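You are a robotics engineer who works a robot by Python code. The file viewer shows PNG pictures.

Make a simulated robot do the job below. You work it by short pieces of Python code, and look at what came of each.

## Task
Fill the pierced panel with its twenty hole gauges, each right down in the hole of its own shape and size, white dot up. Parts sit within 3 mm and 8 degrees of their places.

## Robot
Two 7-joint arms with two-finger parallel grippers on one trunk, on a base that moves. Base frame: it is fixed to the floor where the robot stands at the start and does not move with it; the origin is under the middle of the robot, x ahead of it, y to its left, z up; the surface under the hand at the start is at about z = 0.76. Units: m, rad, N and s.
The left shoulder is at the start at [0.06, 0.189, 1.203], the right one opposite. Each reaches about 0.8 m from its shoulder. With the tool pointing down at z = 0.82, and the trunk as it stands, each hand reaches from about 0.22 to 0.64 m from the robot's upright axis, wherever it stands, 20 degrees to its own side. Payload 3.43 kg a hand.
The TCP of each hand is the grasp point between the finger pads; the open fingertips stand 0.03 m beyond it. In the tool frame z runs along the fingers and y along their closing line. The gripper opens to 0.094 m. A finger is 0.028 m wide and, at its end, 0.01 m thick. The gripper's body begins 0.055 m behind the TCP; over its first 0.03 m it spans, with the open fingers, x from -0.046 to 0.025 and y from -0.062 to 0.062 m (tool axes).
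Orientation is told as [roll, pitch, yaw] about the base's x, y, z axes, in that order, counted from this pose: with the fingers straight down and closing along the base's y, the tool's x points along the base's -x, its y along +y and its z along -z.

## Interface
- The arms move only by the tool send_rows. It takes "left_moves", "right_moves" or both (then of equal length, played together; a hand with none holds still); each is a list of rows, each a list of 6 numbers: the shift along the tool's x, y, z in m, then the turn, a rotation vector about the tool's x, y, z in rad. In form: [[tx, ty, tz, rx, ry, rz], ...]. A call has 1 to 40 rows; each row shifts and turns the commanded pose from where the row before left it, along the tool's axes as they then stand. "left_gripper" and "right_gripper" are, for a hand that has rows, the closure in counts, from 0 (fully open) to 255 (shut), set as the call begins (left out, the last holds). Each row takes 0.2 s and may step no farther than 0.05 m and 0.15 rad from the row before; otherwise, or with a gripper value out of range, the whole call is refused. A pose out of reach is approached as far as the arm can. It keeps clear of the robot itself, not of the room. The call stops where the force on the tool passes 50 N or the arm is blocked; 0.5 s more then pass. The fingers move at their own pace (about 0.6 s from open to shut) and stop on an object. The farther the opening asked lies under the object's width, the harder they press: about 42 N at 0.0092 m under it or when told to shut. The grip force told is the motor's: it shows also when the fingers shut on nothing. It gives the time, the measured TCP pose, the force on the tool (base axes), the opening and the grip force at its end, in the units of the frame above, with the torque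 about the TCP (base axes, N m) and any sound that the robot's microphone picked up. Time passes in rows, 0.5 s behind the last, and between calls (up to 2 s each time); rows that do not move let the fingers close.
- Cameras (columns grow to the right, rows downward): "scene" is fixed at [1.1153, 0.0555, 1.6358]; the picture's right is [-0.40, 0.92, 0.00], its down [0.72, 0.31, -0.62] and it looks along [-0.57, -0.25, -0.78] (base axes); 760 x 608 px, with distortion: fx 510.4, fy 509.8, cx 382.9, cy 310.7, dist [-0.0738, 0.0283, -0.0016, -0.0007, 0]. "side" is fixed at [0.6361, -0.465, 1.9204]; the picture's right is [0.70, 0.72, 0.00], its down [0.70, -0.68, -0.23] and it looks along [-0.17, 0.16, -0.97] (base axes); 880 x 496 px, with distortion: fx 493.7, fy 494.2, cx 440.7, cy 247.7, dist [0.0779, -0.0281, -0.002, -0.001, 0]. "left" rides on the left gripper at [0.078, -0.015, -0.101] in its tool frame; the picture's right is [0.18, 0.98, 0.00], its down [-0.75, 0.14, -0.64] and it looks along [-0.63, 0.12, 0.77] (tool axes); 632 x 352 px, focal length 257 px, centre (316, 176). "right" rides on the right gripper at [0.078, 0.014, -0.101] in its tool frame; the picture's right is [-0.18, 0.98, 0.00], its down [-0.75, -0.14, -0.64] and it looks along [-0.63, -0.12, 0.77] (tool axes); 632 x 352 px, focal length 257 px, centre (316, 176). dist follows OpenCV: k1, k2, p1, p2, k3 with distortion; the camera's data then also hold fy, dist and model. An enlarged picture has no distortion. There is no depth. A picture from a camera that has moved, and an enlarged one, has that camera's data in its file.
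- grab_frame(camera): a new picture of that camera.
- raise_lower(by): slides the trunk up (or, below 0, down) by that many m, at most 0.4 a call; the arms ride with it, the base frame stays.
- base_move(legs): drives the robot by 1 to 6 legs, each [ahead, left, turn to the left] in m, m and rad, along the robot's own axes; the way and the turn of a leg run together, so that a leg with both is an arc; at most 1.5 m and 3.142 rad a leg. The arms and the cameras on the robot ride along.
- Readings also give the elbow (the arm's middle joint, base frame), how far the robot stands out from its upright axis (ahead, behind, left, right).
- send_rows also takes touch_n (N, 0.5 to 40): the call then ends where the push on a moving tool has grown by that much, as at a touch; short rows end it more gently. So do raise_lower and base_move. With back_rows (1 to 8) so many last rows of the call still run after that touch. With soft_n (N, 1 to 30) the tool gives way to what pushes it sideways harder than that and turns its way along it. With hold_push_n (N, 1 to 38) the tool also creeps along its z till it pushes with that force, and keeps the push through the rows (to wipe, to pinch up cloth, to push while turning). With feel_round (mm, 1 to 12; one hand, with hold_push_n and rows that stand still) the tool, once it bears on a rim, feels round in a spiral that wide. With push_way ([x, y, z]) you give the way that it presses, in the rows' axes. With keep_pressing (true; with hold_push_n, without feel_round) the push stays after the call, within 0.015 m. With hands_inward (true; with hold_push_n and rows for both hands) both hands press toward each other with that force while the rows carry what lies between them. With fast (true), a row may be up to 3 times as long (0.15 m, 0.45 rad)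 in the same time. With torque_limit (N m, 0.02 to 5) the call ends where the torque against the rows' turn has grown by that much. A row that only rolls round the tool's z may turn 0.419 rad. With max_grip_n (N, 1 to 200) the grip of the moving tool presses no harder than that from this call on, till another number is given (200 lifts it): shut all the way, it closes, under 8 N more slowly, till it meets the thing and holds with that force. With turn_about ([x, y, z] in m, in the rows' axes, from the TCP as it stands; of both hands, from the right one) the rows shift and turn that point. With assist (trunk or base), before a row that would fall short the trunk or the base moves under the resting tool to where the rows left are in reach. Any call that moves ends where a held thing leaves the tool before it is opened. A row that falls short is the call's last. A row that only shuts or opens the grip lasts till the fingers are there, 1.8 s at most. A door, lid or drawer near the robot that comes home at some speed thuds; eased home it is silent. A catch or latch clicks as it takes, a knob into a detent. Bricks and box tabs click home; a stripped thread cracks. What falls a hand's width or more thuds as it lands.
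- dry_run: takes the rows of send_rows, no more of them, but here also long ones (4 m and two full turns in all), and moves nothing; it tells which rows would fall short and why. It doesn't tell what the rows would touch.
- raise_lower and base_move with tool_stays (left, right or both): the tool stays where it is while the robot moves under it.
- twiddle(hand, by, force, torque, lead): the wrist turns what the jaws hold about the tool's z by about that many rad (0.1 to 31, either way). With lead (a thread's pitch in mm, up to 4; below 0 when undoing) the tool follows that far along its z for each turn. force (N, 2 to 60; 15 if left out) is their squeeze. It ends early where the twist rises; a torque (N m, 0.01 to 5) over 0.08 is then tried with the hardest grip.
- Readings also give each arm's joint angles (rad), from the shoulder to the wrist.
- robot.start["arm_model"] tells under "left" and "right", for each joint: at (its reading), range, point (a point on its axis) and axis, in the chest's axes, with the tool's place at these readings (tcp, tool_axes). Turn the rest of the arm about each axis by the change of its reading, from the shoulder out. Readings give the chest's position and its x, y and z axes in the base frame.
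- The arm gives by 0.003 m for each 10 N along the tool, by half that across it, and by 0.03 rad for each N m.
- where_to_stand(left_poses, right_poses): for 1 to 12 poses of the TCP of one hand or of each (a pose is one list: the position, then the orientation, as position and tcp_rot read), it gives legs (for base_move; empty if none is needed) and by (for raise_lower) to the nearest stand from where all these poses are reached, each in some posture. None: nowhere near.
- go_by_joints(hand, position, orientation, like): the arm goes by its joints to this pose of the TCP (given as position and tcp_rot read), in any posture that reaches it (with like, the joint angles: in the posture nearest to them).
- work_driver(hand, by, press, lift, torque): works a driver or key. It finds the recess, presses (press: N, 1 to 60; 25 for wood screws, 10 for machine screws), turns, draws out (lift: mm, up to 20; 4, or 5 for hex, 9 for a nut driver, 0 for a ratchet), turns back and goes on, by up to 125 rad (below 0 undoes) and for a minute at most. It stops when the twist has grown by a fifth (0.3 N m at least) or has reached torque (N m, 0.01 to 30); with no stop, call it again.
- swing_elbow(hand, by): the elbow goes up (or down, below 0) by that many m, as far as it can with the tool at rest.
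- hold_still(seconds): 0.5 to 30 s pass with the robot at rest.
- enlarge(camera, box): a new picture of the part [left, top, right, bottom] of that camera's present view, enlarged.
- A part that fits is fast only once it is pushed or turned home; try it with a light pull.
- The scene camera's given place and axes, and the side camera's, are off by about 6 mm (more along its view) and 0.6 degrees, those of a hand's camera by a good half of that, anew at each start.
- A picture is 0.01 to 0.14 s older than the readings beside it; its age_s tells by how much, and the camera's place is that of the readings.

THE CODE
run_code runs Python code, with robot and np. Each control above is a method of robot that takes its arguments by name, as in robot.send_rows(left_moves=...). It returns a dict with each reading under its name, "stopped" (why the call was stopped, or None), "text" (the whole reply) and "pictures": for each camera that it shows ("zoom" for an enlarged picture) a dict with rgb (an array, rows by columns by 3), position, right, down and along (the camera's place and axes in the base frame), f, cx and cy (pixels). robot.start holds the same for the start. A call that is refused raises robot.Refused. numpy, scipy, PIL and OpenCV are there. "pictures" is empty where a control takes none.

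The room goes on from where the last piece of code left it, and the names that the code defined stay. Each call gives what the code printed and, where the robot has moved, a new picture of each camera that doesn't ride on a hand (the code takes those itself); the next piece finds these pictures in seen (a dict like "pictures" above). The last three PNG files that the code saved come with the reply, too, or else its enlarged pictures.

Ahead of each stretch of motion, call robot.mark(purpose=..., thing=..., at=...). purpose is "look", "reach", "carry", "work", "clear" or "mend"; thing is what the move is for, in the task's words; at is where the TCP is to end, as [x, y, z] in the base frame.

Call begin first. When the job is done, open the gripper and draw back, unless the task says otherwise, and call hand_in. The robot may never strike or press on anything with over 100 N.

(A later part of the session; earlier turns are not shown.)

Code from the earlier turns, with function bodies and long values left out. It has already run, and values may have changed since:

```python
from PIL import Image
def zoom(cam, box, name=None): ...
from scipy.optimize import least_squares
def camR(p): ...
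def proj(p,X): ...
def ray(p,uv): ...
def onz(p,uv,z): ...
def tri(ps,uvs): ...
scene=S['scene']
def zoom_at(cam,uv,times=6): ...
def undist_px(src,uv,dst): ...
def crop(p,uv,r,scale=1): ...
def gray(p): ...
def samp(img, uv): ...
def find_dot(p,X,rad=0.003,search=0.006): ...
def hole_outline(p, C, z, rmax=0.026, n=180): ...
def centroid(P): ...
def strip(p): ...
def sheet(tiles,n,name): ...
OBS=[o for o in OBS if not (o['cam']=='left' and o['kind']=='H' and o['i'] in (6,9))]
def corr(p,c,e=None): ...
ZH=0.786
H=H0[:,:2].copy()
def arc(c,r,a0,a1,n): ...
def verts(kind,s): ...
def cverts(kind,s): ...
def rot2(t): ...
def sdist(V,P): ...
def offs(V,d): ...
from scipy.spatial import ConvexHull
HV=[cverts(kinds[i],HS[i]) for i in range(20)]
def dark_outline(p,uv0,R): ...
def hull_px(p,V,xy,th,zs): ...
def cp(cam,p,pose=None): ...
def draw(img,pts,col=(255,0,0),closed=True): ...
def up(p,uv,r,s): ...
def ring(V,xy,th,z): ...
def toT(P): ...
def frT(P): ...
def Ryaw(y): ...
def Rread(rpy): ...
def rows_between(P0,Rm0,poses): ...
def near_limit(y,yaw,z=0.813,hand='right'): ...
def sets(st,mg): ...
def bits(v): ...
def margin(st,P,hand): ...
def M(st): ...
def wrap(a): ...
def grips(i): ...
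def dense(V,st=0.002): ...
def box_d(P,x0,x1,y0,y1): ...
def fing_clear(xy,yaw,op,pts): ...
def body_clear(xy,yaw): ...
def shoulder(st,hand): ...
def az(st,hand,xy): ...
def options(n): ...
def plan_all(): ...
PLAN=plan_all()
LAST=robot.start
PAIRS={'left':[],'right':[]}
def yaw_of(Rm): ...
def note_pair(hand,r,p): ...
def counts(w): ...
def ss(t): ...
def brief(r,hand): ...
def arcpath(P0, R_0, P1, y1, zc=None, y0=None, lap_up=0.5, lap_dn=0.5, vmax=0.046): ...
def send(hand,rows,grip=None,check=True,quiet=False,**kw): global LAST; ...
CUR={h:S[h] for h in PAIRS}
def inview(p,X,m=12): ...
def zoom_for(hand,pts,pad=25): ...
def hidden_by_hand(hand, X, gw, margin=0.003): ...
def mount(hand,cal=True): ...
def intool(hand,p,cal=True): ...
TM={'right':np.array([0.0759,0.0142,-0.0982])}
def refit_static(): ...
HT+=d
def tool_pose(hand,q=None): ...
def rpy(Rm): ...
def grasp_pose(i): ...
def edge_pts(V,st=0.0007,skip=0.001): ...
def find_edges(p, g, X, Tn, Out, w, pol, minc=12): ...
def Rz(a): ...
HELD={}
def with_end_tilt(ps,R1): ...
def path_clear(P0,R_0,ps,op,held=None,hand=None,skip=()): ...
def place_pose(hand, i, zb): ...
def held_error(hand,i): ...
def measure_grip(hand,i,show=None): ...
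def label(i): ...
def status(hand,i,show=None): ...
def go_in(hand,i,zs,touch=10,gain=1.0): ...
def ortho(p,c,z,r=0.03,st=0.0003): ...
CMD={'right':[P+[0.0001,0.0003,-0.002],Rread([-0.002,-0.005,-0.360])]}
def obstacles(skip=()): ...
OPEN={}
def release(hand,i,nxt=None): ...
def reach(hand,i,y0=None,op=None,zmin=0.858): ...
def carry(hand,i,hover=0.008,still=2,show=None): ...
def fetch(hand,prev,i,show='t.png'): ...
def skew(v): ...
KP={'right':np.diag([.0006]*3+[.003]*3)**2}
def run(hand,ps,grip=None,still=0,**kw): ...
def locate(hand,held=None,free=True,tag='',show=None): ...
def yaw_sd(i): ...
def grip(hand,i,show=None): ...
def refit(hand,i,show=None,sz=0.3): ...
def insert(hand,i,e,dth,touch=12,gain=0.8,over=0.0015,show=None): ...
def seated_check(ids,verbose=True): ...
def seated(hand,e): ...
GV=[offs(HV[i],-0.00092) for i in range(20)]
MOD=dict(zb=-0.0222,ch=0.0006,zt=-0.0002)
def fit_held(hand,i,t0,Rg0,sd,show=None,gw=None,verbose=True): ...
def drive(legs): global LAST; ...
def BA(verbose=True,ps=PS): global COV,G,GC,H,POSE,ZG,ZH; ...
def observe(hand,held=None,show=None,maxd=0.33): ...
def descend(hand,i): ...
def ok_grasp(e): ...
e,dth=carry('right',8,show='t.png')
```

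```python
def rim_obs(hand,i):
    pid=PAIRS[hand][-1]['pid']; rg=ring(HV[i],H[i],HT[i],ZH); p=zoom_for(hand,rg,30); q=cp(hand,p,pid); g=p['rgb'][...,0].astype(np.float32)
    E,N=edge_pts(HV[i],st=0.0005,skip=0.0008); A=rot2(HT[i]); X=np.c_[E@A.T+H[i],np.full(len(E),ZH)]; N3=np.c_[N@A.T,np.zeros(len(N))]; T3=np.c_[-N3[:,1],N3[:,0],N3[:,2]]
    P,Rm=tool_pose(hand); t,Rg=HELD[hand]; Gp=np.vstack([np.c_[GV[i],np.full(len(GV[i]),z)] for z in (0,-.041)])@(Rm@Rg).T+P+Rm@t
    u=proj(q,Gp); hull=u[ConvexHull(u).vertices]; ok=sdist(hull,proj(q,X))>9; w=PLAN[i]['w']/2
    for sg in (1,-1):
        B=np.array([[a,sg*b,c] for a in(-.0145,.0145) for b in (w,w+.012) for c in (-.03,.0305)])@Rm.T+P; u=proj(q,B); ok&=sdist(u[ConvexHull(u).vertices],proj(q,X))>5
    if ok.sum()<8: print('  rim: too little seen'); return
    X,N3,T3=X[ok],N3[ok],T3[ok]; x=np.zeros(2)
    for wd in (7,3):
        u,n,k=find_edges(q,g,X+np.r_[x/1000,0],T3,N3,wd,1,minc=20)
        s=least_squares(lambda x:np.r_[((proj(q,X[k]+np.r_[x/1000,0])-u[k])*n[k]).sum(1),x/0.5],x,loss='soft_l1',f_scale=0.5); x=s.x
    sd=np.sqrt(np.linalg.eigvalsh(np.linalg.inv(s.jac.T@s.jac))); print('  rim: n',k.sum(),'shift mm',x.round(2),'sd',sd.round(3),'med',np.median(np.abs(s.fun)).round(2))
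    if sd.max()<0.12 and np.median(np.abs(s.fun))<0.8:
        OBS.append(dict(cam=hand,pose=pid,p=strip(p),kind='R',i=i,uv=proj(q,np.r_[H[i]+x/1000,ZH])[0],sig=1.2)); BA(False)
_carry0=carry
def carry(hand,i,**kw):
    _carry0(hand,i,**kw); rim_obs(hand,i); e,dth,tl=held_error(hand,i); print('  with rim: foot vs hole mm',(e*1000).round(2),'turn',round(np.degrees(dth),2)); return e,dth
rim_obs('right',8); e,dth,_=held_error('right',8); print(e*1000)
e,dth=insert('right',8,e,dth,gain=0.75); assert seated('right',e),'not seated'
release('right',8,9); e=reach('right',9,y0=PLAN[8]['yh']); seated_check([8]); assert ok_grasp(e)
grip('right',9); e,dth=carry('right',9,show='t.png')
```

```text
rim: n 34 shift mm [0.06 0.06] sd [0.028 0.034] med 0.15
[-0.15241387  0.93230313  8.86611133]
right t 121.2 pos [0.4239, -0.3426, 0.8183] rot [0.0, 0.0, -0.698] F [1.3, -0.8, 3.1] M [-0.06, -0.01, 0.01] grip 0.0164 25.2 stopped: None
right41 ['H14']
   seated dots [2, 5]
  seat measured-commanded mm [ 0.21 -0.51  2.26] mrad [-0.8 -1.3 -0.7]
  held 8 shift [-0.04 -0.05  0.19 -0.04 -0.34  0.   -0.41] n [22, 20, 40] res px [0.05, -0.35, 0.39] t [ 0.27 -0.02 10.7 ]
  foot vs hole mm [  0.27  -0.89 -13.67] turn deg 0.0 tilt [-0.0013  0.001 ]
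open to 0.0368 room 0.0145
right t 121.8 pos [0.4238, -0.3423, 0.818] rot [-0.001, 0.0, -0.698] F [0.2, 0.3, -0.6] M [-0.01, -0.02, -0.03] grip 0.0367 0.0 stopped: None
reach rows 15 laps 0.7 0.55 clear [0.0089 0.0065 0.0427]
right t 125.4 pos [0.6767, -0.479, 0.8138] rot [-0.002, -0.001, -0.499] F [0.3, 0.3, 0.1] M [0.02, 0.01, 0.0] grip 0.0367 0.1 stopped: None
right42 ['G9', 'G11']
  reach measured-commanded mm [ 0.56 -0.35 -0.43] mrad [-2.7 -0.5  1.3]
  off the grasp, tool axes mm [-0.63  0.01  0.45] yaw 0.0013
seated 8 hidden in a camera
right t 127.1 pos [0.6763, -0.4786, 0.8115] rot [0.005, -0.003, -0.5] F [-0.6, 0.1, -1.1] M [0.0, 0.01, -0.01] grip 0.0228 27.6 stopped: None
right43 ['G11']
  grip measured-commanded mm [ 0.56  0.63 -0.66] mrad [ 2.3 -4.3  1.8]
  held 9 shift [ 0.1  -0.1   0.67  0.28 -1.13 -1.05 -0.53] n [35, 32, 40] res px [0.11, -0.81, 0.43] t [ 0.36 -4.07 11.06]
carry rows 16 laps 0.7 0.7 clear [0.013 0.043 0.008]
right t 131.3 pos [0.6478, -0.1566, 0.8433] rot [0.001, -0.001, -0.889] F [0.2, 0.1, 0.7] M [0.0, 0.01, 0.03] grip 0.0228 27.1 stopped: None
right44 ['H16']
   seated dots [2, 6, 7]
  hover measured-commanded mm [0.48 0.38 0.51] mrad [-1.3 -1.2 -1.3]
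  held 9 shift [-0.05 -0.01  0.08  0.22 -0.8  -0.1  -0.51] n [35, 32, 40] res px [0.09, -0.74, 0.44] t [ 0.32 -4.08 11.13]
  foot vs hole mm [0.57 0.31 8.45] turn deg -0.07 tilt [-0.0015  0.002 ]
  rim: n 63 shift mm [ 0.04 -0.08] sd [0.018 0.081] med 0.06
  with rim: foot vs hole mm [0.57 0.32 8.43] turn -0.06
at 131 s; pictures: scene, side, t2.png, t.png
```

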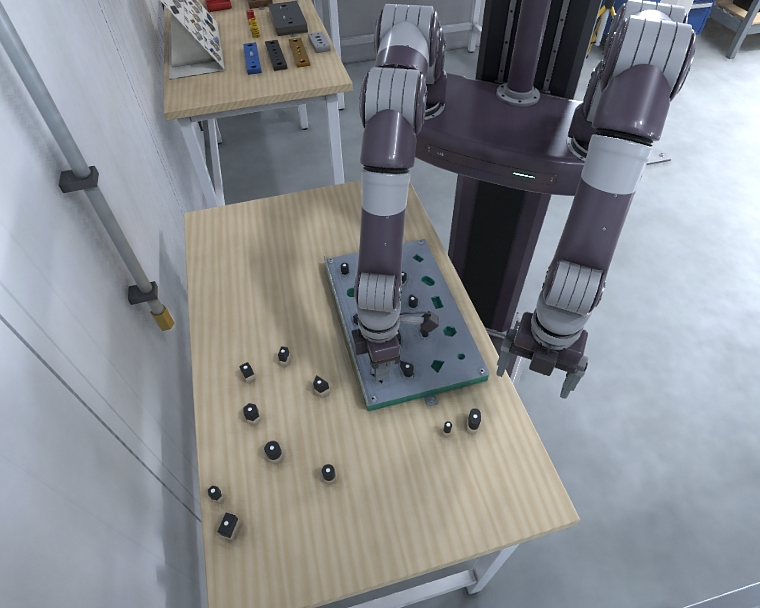

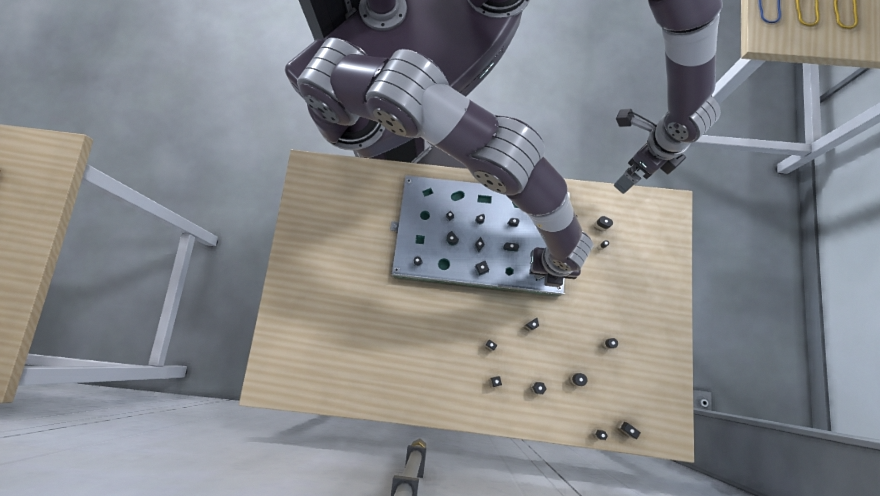

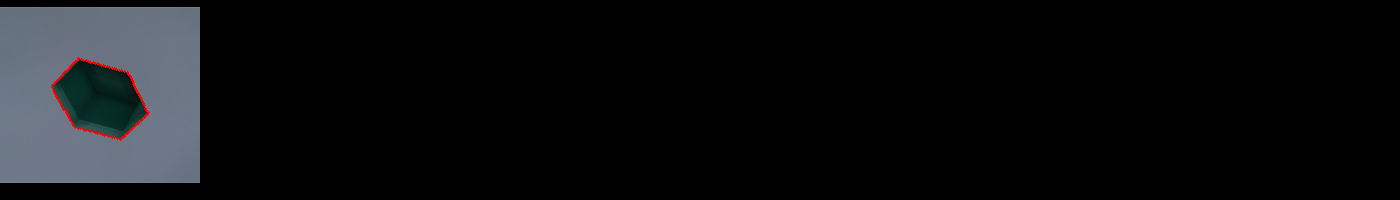

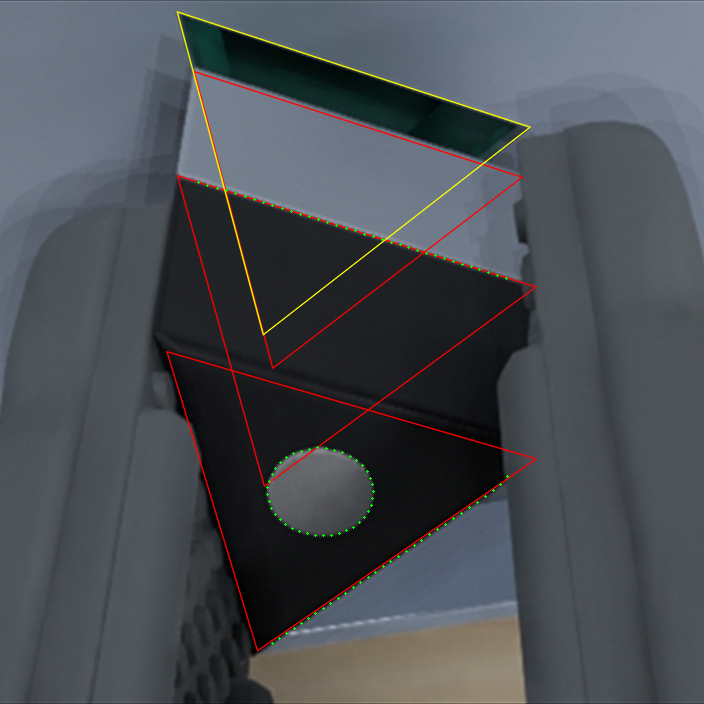

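```python
e,dth=insert('right',9,e,dth,gain=0.6); assert seated('right',e),'not seated'
release('right',9,12); e=reach('right',12,y0=PLAN[9]['yh']); seated_check([8,9]); assert ok_grasp(e)
grip('right',12); e,dth=carry('right',12,show='t.png')
```

```text
right t 133.0 pos [0.6491, -0.1574, 0.8207] rot [0.001, -0.001, -0.889] F [-0.2, 0.1, 1.1] M [-0.02, 0.04, -0.02] grip 0.0228 26.9 stopped: None
right45 ['H16']
   seated dots [2, 6, 7]
  seat measured-commanded mm [ 0.6  -0.83  1.18] mrad [-0.3 -0.2 -1.8]
  held 9 shift [-0.09 -0.    0.2   0.16 -0.61 -0.59 -0.55] n [35, 32, 40] res px [0.06, -0.66, 0.53] t [ 0.27 -4.07 11.26]
  foot vs hole mm [  0.66  -0.88 -14.5 ] turn deg -0.04 tilt [-0.0006  0.0008]
open to 0.0338 room 0.0215
right t 133.6 pos [0.6493, -0.1582, 0.8188] rot [-0.001, -0.001, -0.889] F [-0.2, -0.7, 0.1] M [-0.01, 0.0, -0.01] grip 0.034 0.1 stopped: None
reach rows 27 laps 0.7 0.7 clear [0.0049 0.0077 0.2088]
right t 139.6 pos [0.7121, -0.2558, 0.8119] rot [-0.004, -0.001, 1.351] F [-0.1, 0.4, -0.2] M [-0.01, 0.02, 0.02] grip 0.034 0.0 stopped: None
right46 ['G12', 'G14', 'H16']
  reach measured-commanded mm [-0.68 -1.17 -0.69] mrad [ 0.9 -4.3  0.1]
  off the grasp, tool axes mm [1.29 0.28 0.69] yaw 0.0001
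seated 8 circ_ms top over panel 26.27 off [-0.34 -0.31] px [0.01 0.01]
seated 9 hidden in a camera
right t 141.1 pos [0.7123, -0.2556, 0.8118] rot [-0.003, -0.001, 1.351] F [0.3, -1.0, -0.2] M [0.01, 0.0, 0.0] grip 0.0172 24.8 stopped: None
right47 ['G14', 'H16']
  grip measured-commanded mm [-0.61 -0.45 -0.61] mrad [-0.8 -1.3 -0.2]
  held 12 shift [-0.3  -0.17  0.47 -0.23 -0.34  4.26  0.05] n [24, 18, 40] res px [0.09, 0.28, -0.09] t [-1.09  0.86 10.77]
carry rows 18 laps 0.7 0.7 clear [0.019 0.209 0.008]
right t 145.2 pos [0.5747, -0.0645, 0.8414] rot [0.001, -0.002, -0.098] F [0.7, -0.9, -1.4] M [-0.03, 0.0, 0.01] grip 0.0172 24.6 stopped: None
right48 ['H16', 'H19']
   seated dots [2, 3, 7]
  hover measured-commanded mm [-0.63  0.09 -1.2 ] mrad [ 2.1 -4.5 -1.8]
  held 12 shift [-0.05 -0.05  0.12 -0.18 -0.55  1.08 -0.37] n [24, 18, 40] res px [0.11, -0.05, 0.34] t [-1.13  0.81 10.89]
  foot vs hole mm [-0.36  0.09  6.72] turn deg -0.16 tilt [-0.0051 -0.0022]
  rim: n 44 shift mm [-0.06  0.02] sd [0.022 0.086] med 0.08
  with rim: foot vs hole mm [-0.36  0.08  6.72] turn -0.16
at 145 s; pictures: scene, side, t2.png, t.png
```

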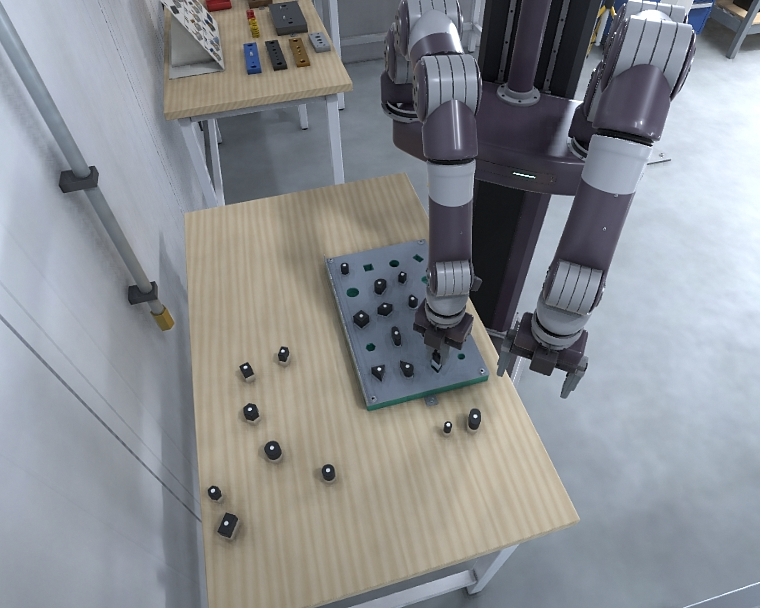

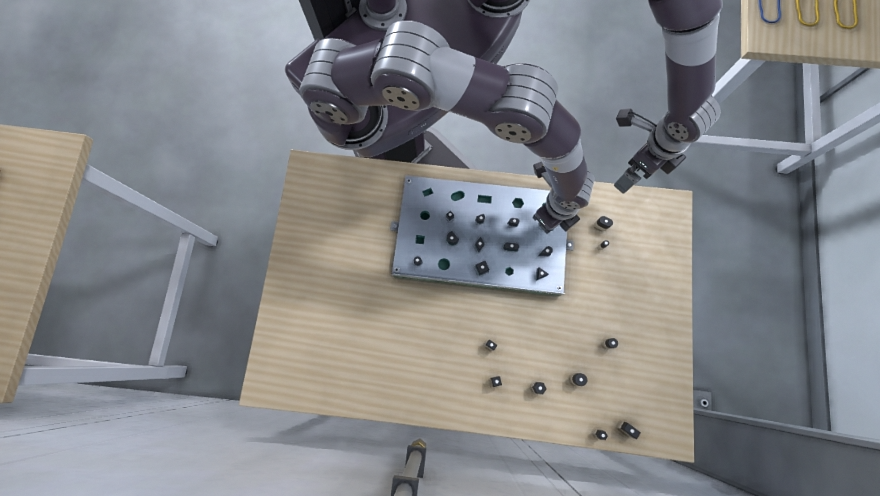

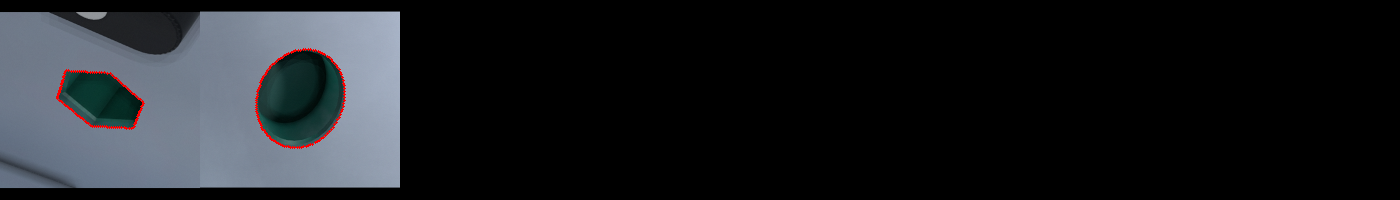

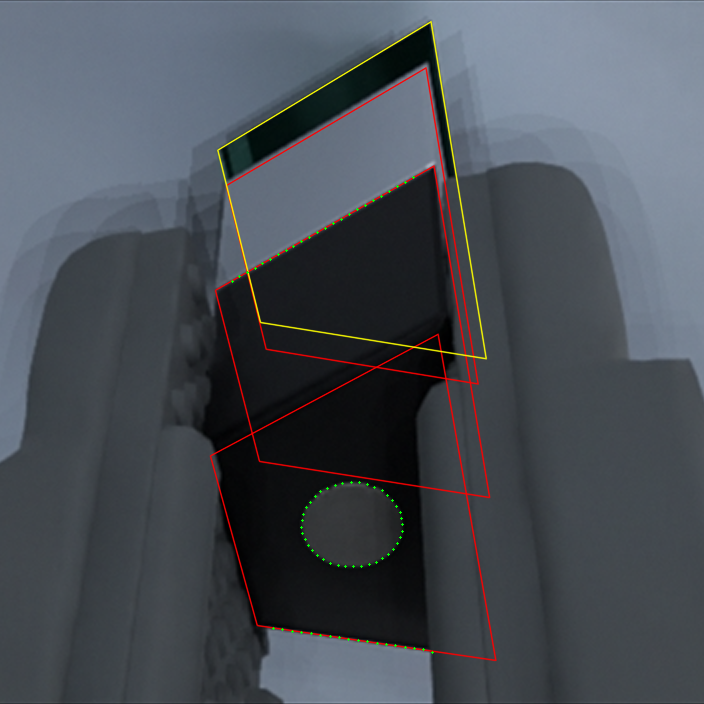

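```python
e,dth=insert('right',12,e,dth,gain=0.6); assert seated('right',e),'not seated'
seated_check([9])
p=robot.grab_frame(camera='left')['pictures']['left']; CUR['left']=p; note_pair('left',LAST,p)
pidL=observe('left',maxd=0.45); BA()
l1=zoom('left',[185,90,255,170],'z1.png'); l2=zoom('left',[370,120,440,200],'z2.png'); l3=zoom('scene',[485,320,600,412],'z3.png')
```

```text
right t 147.0 pos [0.5767, -0.0648, 0.8198] rot [0.001, -0.002, -0.098] F [-1.0, 0.4, -0.1] M [0.01, 0.01, 0.03] grip 0.0172 24.7 stopped: None
right49 ['H16', 'H19']
   seated dots [3, 7]
  seat measured-commanded mm [ 0.23 -0.17  0.73] mrad [ 2.4 -3.9 -3. ]
  held 12 shift [-0.08 -0.05  0.18 -0.06 -0.27  0.69 -0.47] n [24, 18, 40] res px [0.04, -0.12, 0.5] t [-1.16  0.81 10.95]
  foot vs hole mm [  0.4   -0.2  -13.99] turn deg -0.12 tilt [-0.0047 -0.0021]
seated 9 tri top over panel 26.08 off [ 0.36 -0.1 ] px [0.06 0.07]
left50 ['G18']
side [ 1.03 -3.19 -1.9   0.87  5.53 -5.01] sd [0.69 0.61 0.62 0.5  0.58 0.52] rms px 0.08
scene [ 4.72 -1.79 -8.96 -1.15  4.87 -8.19] sd [0.51 0.38 0.61 0.27 0.41 0.45] rms px 0.11
left [-0.77 -2.09 -4.61 -1.21  0.62  2.76] sd [0.97 1.15 1.56 2.28 2.64 2.76] rms px 0.1
right [-0.09 -0.77  3.71  1.23  0.37 -4.19] sd [0.17 0.23 0.25 0.47 0.5  0.5 ] rms px 0.16
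ZG 0.8019 ZH 0.7838 sd [0.33 0.33] H sd [0.2 0.2] dth 2e-05
at 147 s; pictures: scene, side, z1.png, z2.png, z3.png
```

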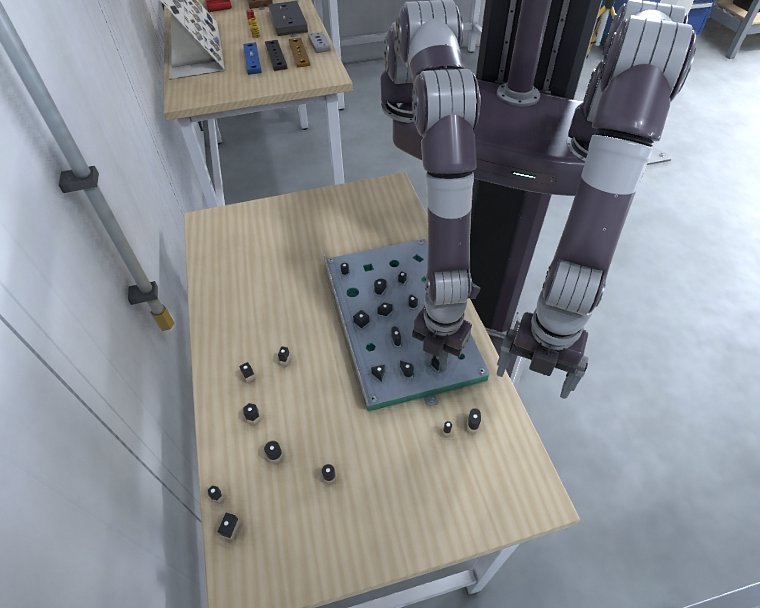

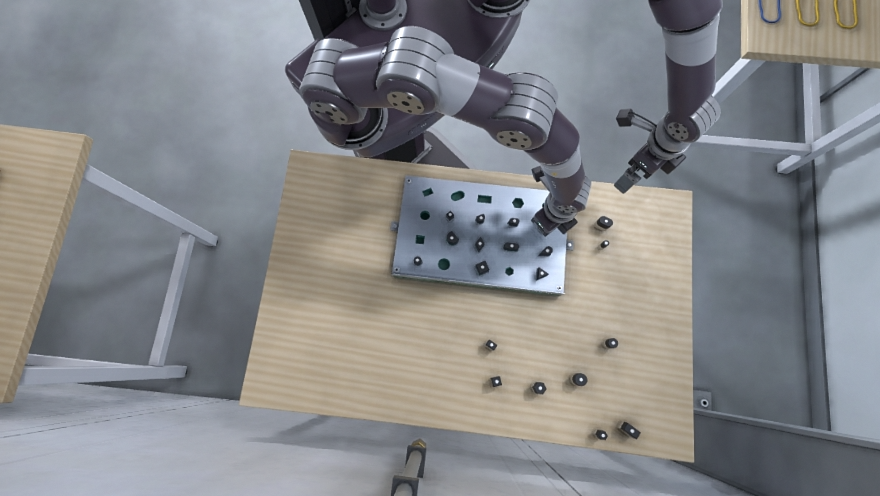

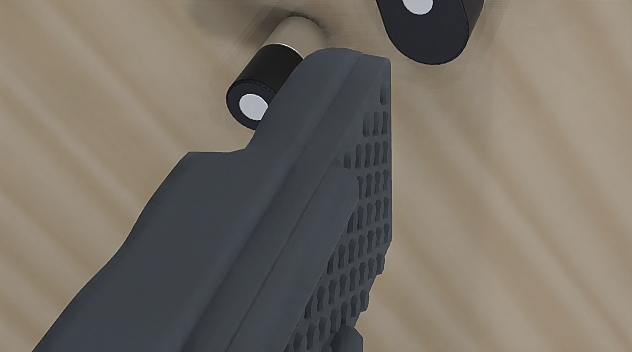

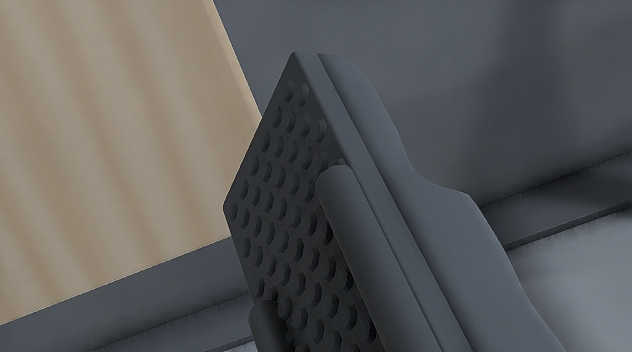

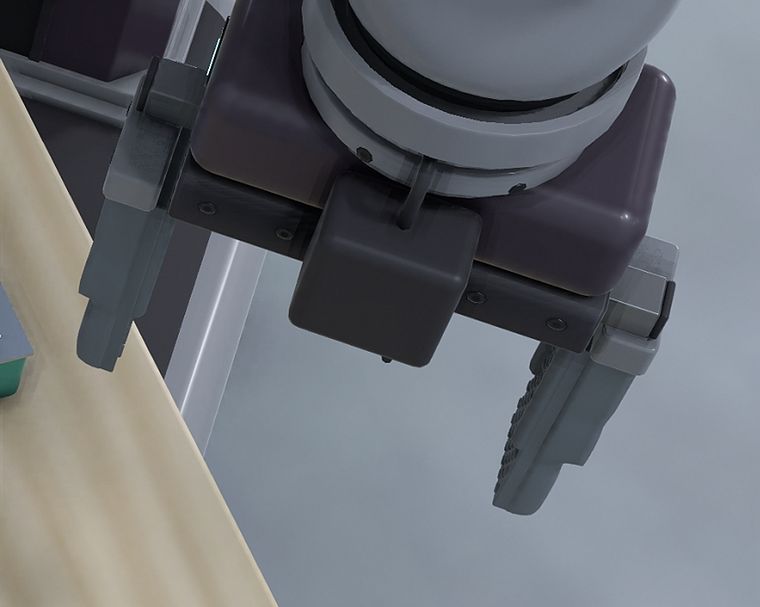

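```python
pts=[(l1,(391,58),(0.01334,-0.04825,0.03)),(l1,(391.5,240),(-0.01334,-0.04825,0.03)),(l2,(293,52),(0.01334,0.04825,0.03)),(l2,(223.5,206),(-0.01334,0.04825,0.03))]
m=mount('left')
def f(x):
    c=corr(m,x/1000); r=[]
    for p,uv,X in pts: q=dict(p); q.update(c); r.append((proj(q,np.array(X))[0]-uv)/1.5)
    return np.r_[np.concatenate(r),x[3:]/2.5]
s=least_squares(f,np.zeros(6)); c=corr(m,s.x/1000); print(s.x.round(2),s.fun.round(1),m['position'].round(4),c['position'].round(4),np.sqrt(np.diag(np.linalg.inv(s.jac.T@s.jac))).round(2))
b=cp('scene',l3)
for p,uv,us in ((l1,(391.5,240),(112,372)),(l2,(223.5,206),(493,505))):
    X,er=tri([cp('left',p,pidL),b],[uv,us]); print(X.round(4),np.round(er,1))
print(LAST['left_position'],[q['t'].round(4) for q in PAIRS['left']])
```

```text
[ 0.47  2.1  -1.7  -1.19 -0.61 -1.11] [-0.7  2.  -0.  -2.7  0.2  1.1  0.7 -0.8 -0.5 -0.2 -0.4] [ 0.0822 -0.0164 -0.1033] [ 0.0818 -0.0159 -0.106 ] [0.44 0.41 0.33 2.46 2.44 1.65]
[0.6457 0.0629 0.9252] [1.3 0.7]
[0.6457 0.1584 0.9248] [1.9 1.2]
[0.6338, 0.1104, 0.9542] [array([ 0.0784, -0.0144, -0.1008]), array([ 0.0765, -0.015 , -0.1016]), array([ 0.0775, -0.0134, -0.1027])]
at 147 s; pictures: none, as the robot has not moved
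```

```python
pts=[(p,uv,(X[0],np.sign(X[1])*0.0478,X[2])) for p,uv,X in pts]
s=least_squares(f,np.zeros(6)); c=corr(m,s.x/1000); print(c['position'].round(4)); TM['left']=c['position'].copy(); BA()
release('right',12)
bx=np.array(LAST['robot x, y, heading']); P,Rm=CMD['right']; tgt=np.r_[bx[:2]+[0.30,-0.38],0.93]
ps=arcpath(P,Rm,tgt,-0.4,0.93,y0=PLAN[12]['yh'],lap_up=0.75); st=path_clear(P,Rm,[(P,Rm)],OPEN['right']); c=path_clear(P,Rm,ps,OPEN['right']); print(len(ps),st,c); assert c[0]>st[0]-0.0007
robot.mark(purpose='clear',thing=label(12),at=[float(v) for v in tgt])
r=run('right',ps); seated_check([12])
P,Rm=tool_pose('left'); CMD['left']=[P,Rread([0.002,0.002,-0.002])]; KP['left']=np.diag([.001]*3+[.003]*3)**2
g,y=grasp_pose(18); tgt=g+[0,0,0.036]; OPEN['left']=PLAN[18]['w']+0.014
ps=arcpath(*CMD['left'],tgt,y,lap_dn=1.0); print(len(ps))
robot.mark(purpose='reach',thing=label(18),at=[float(v) for v in tgt])
r=run('left',ps,counts(OPEN['left'])); locate('left',tag='reach',show='t2.png'); BA()
l1=zoom('left',[240,70,400,190],'z1.png'); l3=zoom_at('scene',proj(cp('scene',scene),g+[0,0,0.01])[0]); Image.fromarray(l3['rgb']).save('z3.png')
```

```text
[ 0.0811 -0.0157 -0.1048]
side [ 1.02 -3.15 -1.99  0.85  5.49 -5.17] sd [0.69 0.61 0.61 0.5  0.57 0.5 ] rms px 0.08
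scene [ 4.59 -1.77 -9.07 -1.15  4.76 -8.31] sd [0.49 0.38 0.6  0.27 0.4  0.43] rms px 0.11
left [-0.26 -0.42 -5.02 -3.29  1.17  1.67] sd [0.29 0.29 0.29 1.72 1.73 1.85] rms px 0.13
right [-0.08 -0.72  3.69  1.24  0.46 -4.32] sd [0.17 0.23 0.25 0.47 0.49 0.48] rms px 0.16
ZG 0.802 ZH 0.7838 sd [0.33 0.33] H sd [0.19 0.2 ] dth -0.00016
open to 0.0279 room 0.0268
right t 147.5 pos [0.5766, -0.0645, 0.82] rot [0.001, -0.002, -0.098] F [0.3, -0.1, 0.0] M [-0.01, 0.0, -0.02] grip 0.0283 0.1 stopped: None
17 (np.float64(0.0048779215719291745), np.float64(0.46293049323147734), 1) (np.float64(0.0044172683348178135), np.float64(0.23664975660424775), 1)
right t 152.0 pos [0.4429, -0.468, 0.9309] rot [-0.002, 0.002, -0.399] F [-0.2, -0.2, -0.2] M [0.02, -0.01, -0.01] grip 0.0283 0.1 stopped: None
seated 12 trap top over panel 26.32 off [-0.12  0.01] px [0.01 0.01]
7
left t 154.4 pos [0.6647, 0.0377, 0.8505] rot [-0.004, 0.001, 0.298] F [-1.2, 0.7, -0.9] M [0.03, 0.01, 0.04] grip 0.0341 0.1 stopped: None
left51 ['G18']
  reach measured-commanded mm [ 0.2  -1.43  1.01] mrad [-4.9  2.4 -1.8]
side [ 1.02 -3.18 -2.13  0.86  5.46 -5.19] sd [0.69 0.61 0.6  0.5  0.57 0.5 ] rms px 0.08
scene [ 4.58 -1.79 -9.22 -1.15  4.75 -8.34] sd [0.48 0.38 0.6  0.27 0.4  0.43] rms px 0.11
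left [-0.33 -0.63 -5.08 -3.66  1.23  1.9 ] sd [0.28 0.28 0.29 1.69 1.69 1.83] rms px 0.12
right [-0.07 -0.67  3.65  1.25  0.48 -4.33] sd [0.17 0.23 0.25 0.47 0.48 0.48] rms px 0.16
ZG 0.802 ZH 0.7839 sd [0.33 0.33] H sd [0.19 0.2 ] dth 0.0
at 154 s; pictures: scene, side, t2.png, z1.png, z3.png
```

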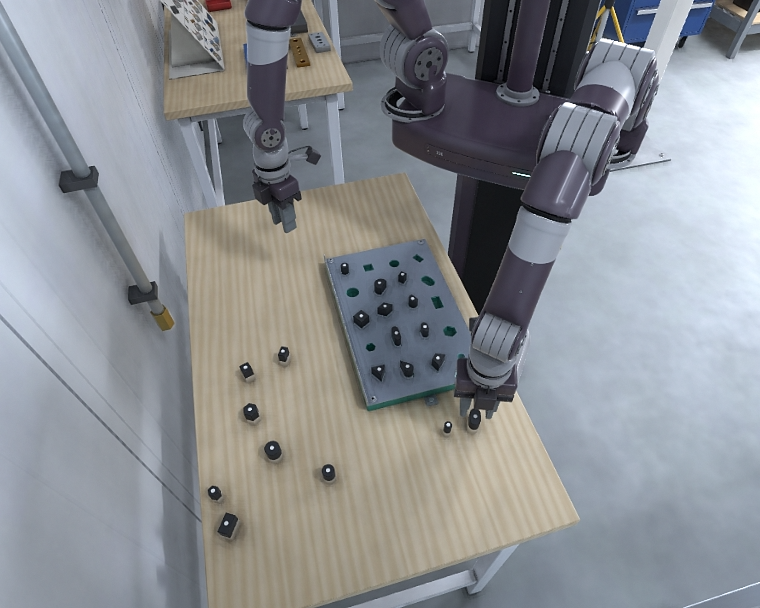

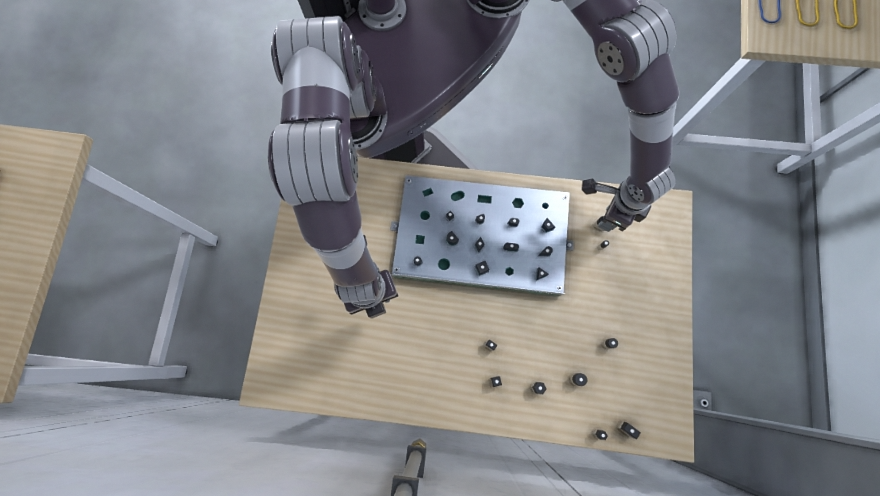

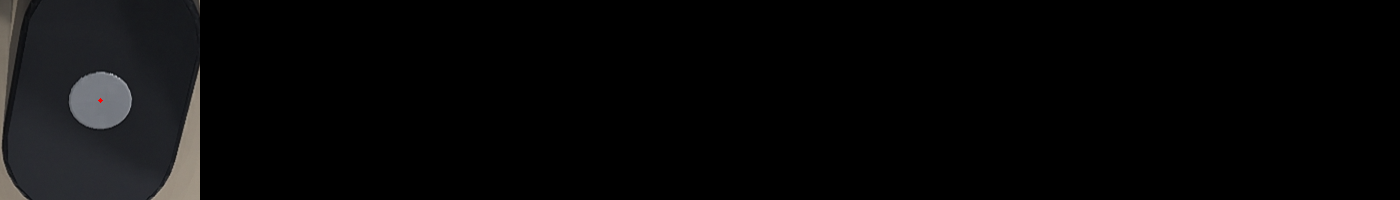

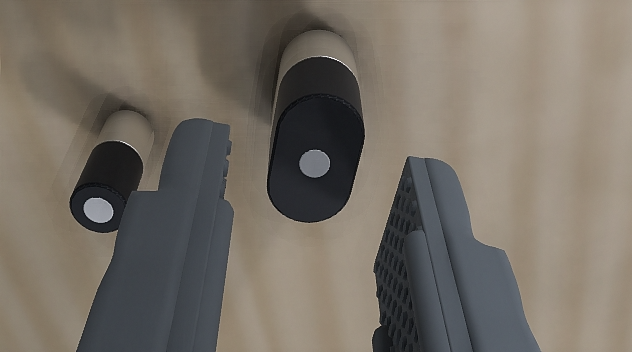

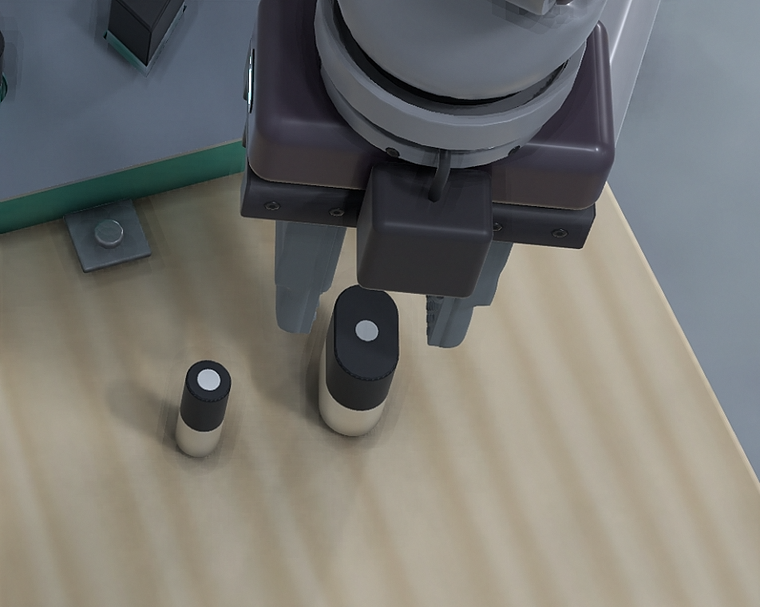

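```python
e=descend('left',18); assert ok_grasp(e)
grip('left',18,show='t3.png'); e,dth=carry('left',18,show='t.png'); BA()
```

```text
descend 4 [0.007  0.4925 1.    ]
left t 155.6 pos [0.6642, 0.0381, 0.8119] rot [0.001, -0.001, 0.298] F [0.1, 0.2, -1.0] M [-0.03, -0.02, 0.02] grip 0.0341 0.0 stopped: None
left52 ['G18']
  reach measured-commanded mm [-0.48 -0.18  1.38] mrad [ 1.5 -0.4 -2.9]
  off the grasp, tool axes mm [ 0.52 -0.04 -1.34]
left t 156.7 pos [0.6637, 0.0379, 0.8123] rot [0.003, -0.001, 0.3] F [0.8, -0.6, 0.1] M [-0.01, 0.02, -0.03] grip 0.0192 26.4 stopped: None
left53 ['G19']
  grip measured-commanded mm [-0.44 -0.42  0.55] mrad [2.  1.5 0.3]
  held 18 shift [ 0.   -0.17  0.56  0.11 -0.67 -0.76 -0.21] n [18, 17, 40] res px [0.15, -0.56, 0.17] t [-0.74 -0.17 12.72]
carry rows 27 laps 0.7 0.7 clear [0.017 0.468 0.008]
left t 162.6 pos [0.3713, -0.1608, 0.8431] rot [0.003, 0.007, -1.929] F [-0.1, -0.1, -1.1] M [0.0, 0.02, -0.01] grip 0.0192 26.5 stopped: None
left54 []
   seated dots [2, 1, 4, 5]
  hover measured-commanded mm [-0.72 -1.99  0.03] mrad [ 4.5 -3.   6.9]
  held 18 shift [-0.12 -0.04 -0.06 -0.17 -0.01  0.16 -0.04] n [18, 17, 40] res px [-0.06, -0.38, 0.03] t [-0.86 -0.22 12.65]
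  foot vs hole mm [-0.71 -1.94  8.17] turn deg 0.4 tilt [-0.0032 -0.0044]
  rim: n 36 shift mm [ 0.08 -0.05] sd [0.038 0.041] med 0.16
  with rim: foot vs hole mm [-0.75 -1.89  8.25] turn 0.4
side [ 1.02 -3.12 -2.12  0.84  5.39 -5.36] sd [0.69 0.61 0.57 0.5  0.57 0.48] rms px 0.08
scene [ 4.48 -1.69 -9.28 -1.13  4.65 -8.49] sd [0.47 0.37 0.57 0.27 0.39 0.42] rms px 0.11
left [-0.65 -0.75 -4.85 -2.78  0.81  0.88] sd [0.25 0.26 0.27 1.46 1.35 1.35] rms px 0.27
right [-0.04 -0.69  3.72  1.27  0.59 -4.48] sd [0.17 0.22 0.24 0.47 0.48 0.47] rms px 0.16
ZG 0.802 ZH 0.7838 sd [0.31 0.3 ] H sd [0.18 0.18] dth 0.0
at 163 s; pictures: scene, side, t3.png, t.png
```

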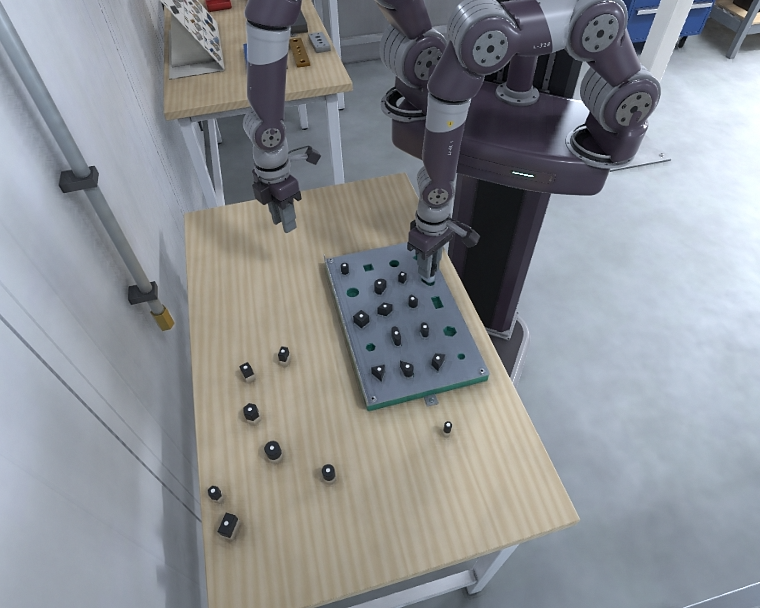

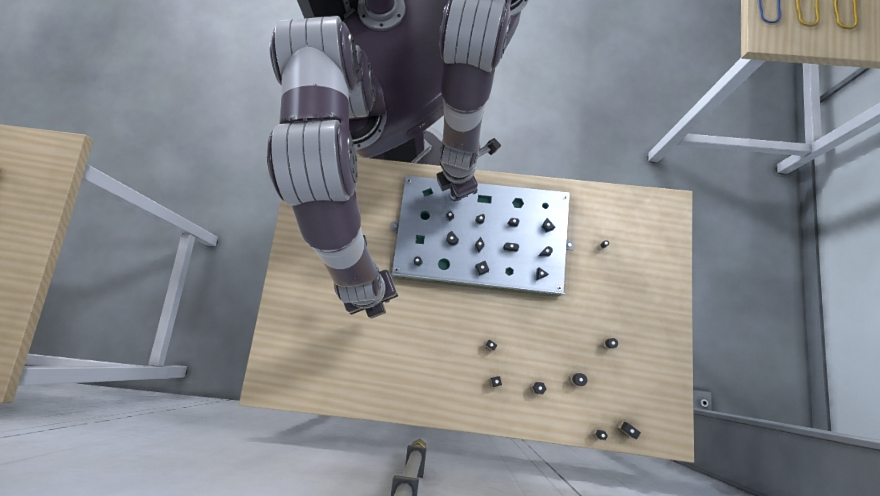

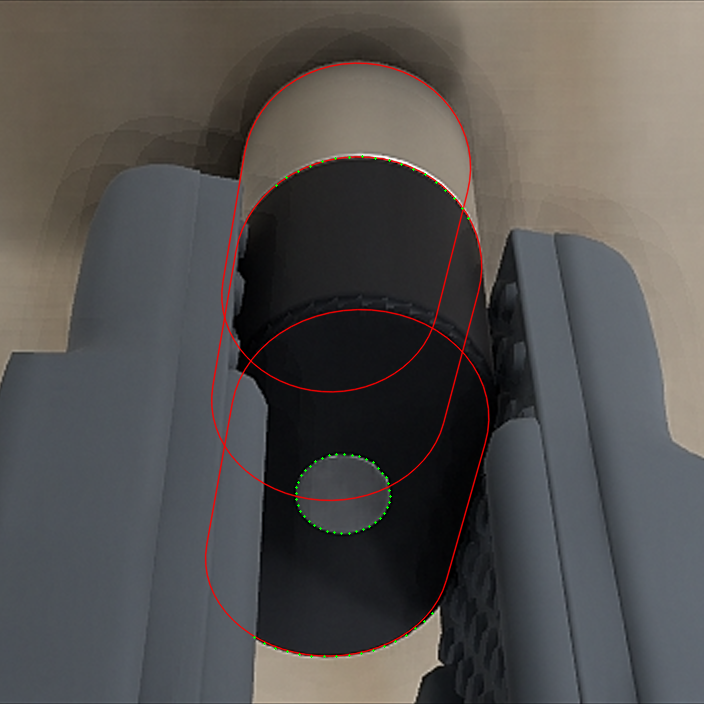

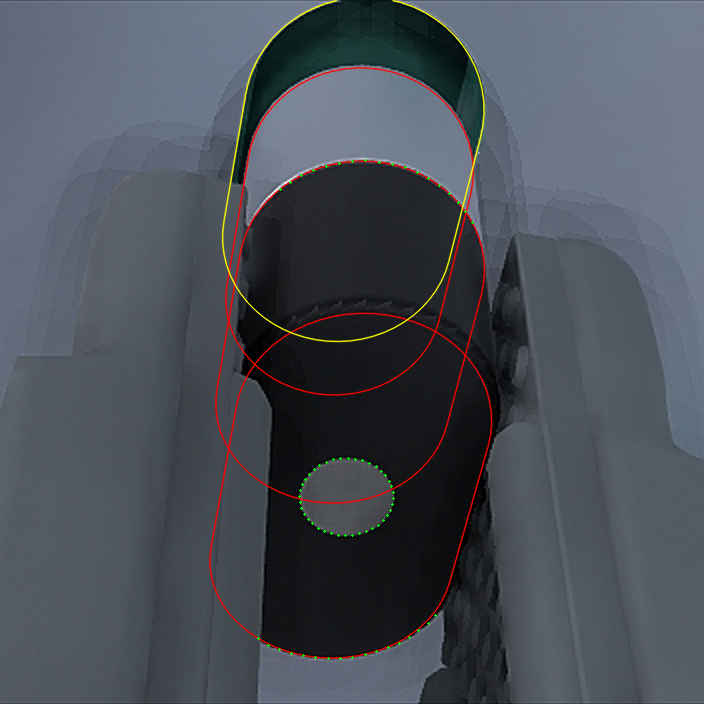

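```python
e,dth=refit('left',18)
e,dth=insert('left',18,e,dth,gain=0.8); assert seated('left',e),'not seated'
release('left',18,19); e=reach('left',19,y0=PLAN[18]['yh']); seated_check([18]); assert ok_grasp(e)
grip('left',19); e,dth=carry('left',19,show='t.png')
```

```text
held 18 shift [-0.11 -0.05 -0.06 -0.16 -0.    0.13 -0.04] n [18, 17, 40] res px [-0.06, -0.37, 0.03] t [-0.85 -0.23 12.65]
  foot vs hole mm [-0.76 -1.88  8.25] turn deg 0.4 tilt [-0.0031 -0.0045]
left t 164.4 pos [0.3734, -0.1586, 0.8203] rot [0.003, 0.002, -1.937] F [-1.0, -0.3, 1.8] M [0.01, 0.07, -0.01] grip 0.0192 27.1 stopped: None
left55 []
   seated dots [2, 1, 4]
  seat measured-commanded mm [ 0.44 -0.98  0.54] mrad [-1.7 -3.7 -0.2]
  held 18 shift [-0.09  0.04 -0.16 -0.13 -0.09  0.03 -0.09] n [18, 17, 40] res px [-0.03, -0.4, 0.06] t [-0.83 -0.14 12.56]
  foot vs hole mm [  0.97  -1.08 -14.73] turn deg -0.09 tilt [-0.004   0.0013]
Traceback (most recent call last):
  File "code56", line 3, in <module>
    e,dth=insert('left',18,e,dth,gain=0.8); assert seated('left',e),'not seated'
                                                   ~~~~~~^^^^^^^^^^
AssertionError: not seated
at 164 s; pictures: scene, side, 619_zoom.png, 620_zoom.png, 621_zoom.png
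```

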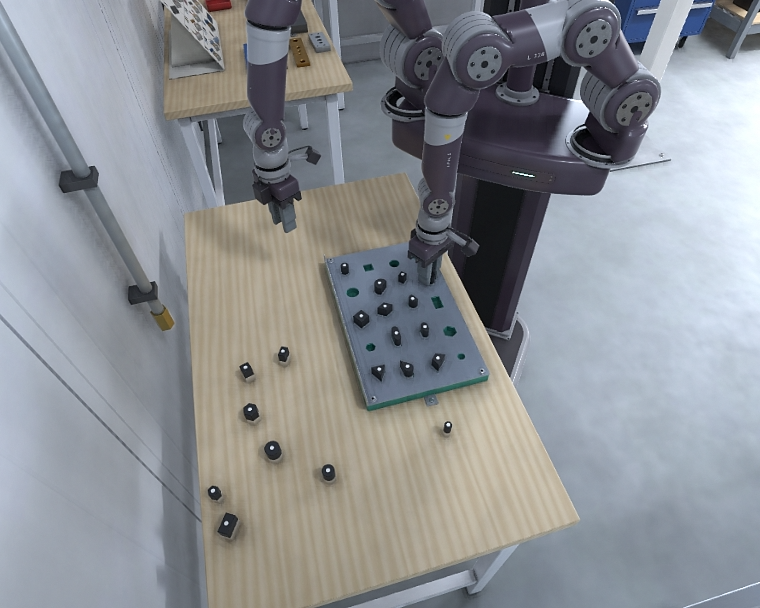

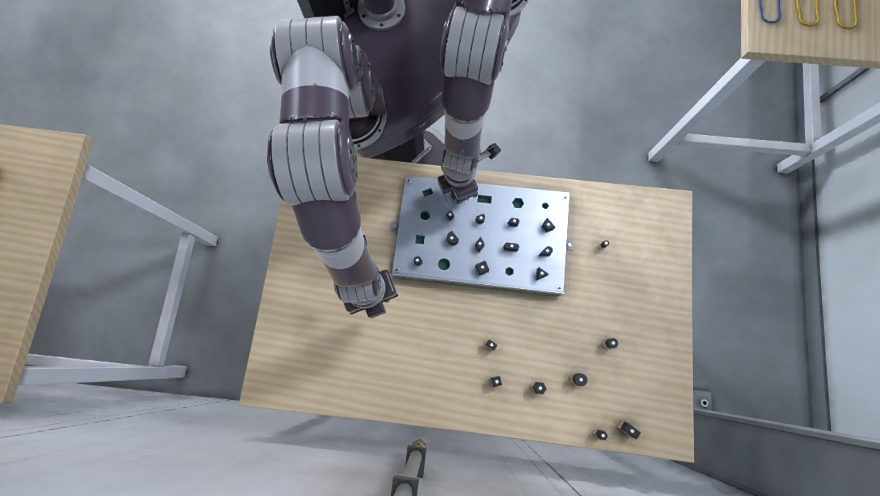

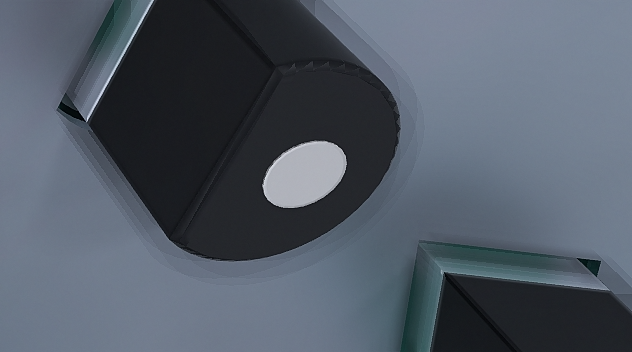

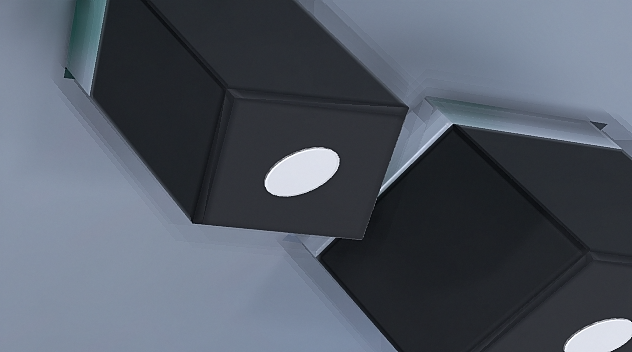

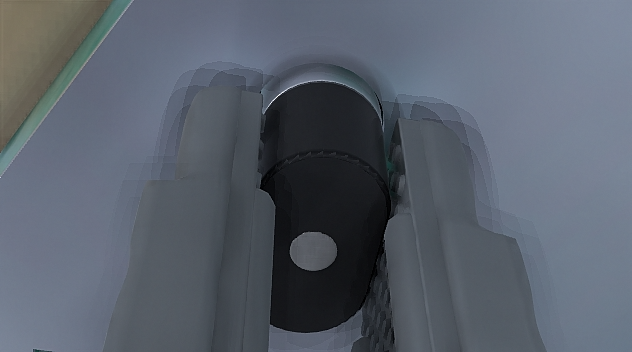

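```python
def seated(hand,e): return e[2]<-0.0128 and np.abs(e[:2]).max()<0.0017
release('left',18,19); e=reach('left',19,y0=PLAN[18]['yh']); seated_check([18]); assert ok_grasp(e)
grip('left',19); e,dth=carry('left',19,show='t.png')
```

```text
open to 0.0298 room 0.0213
left t 165.0 pos [0.3735, -0.1581, 0.821] rot [0.001, 0.002, -1.937] F [0.0, -0.9, 0.3] M [-0.01, 0.0, -0.03] grip 0.0302 0.1 stopped: None
reach rows 17 laps 0.55 0.55 clear [0.0041 0.0078 0.446 ]
left t 168.9 pos [0.6981, 0.001, 0.8114] rot [0.002, -0.001, -1.4] F [0.1, 1.0, -0.2] M [0.01, 0.04, 0.0] grip 0.0302 0.0 stopped: None
left56 ['G19']
  reach measured-commanded mm [-0.97  0.4  -0.12] mrad [ 0.1 -2.5 -3.2]
  off the grasp, tool axes mm [ 0.51 -0.97  0.08] yaw -0.0032
seated 18 slot_wide top over panel 26.22 off [ 0.62 -0.17] px [0.05 0.05]
left t 170.0 pos [0.6991, 0.001, 0.8122] rot [-0.001, 0.003, -1.399] F [-0.3, 0.3, 0.2] M [0.01, -0.01, -0.03] grip 0.0128 27.5 stopped: None
left57 []
  grip measured-commanded mm [-0.2   0.19 -0.19] mrad [ 2.8  1.2 -2.1]
  held 19 shift [-0.61 -0.13  0.15  0.62 -0.56  0.   -0.21] n [19, 14, 28] res px [0.15, -0.58, 0.24] t [-0.87 -0.13 11.04]
carry rows 12 laps 0.7 0.7 clear [0.019 0.446 0.008]
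left t 172.9 pos [0.5369, -0.0258, 0.8434] rot [-0.001, 0.003, -1.399] F [0.0, -0.5, 0.1] M [0.01, -0.04, -0.02] grip 0.0128 26.6 stopped: None
left58 ['H13', 'H17']
  hover measured-commanded mm [-0.45 -0.24  1.14] mrad [ 1.7  1.  -2.8]
  held 19 shift [ 0.04 -0.1   0.01  0.43 -0.28  0.   -0.12] n [19, 16, 28] res px [0.06, -0.56, 0.12] t [-0.83 -0.23 11.05]
  foot vs hole mm [-0.7  -0.12  9.12] turn deg 0.0 tilt [ 0.0014 -0.0013]
  rim: n 35 shift mm [0.05 0.13] sd [0.031 0.039] med 0.18
  with rim: foot vs hole mm [-0.71 -0.23  9.  ] turn 0.0
at 173 s; pictures: scene, side, t2.png, t.png
```

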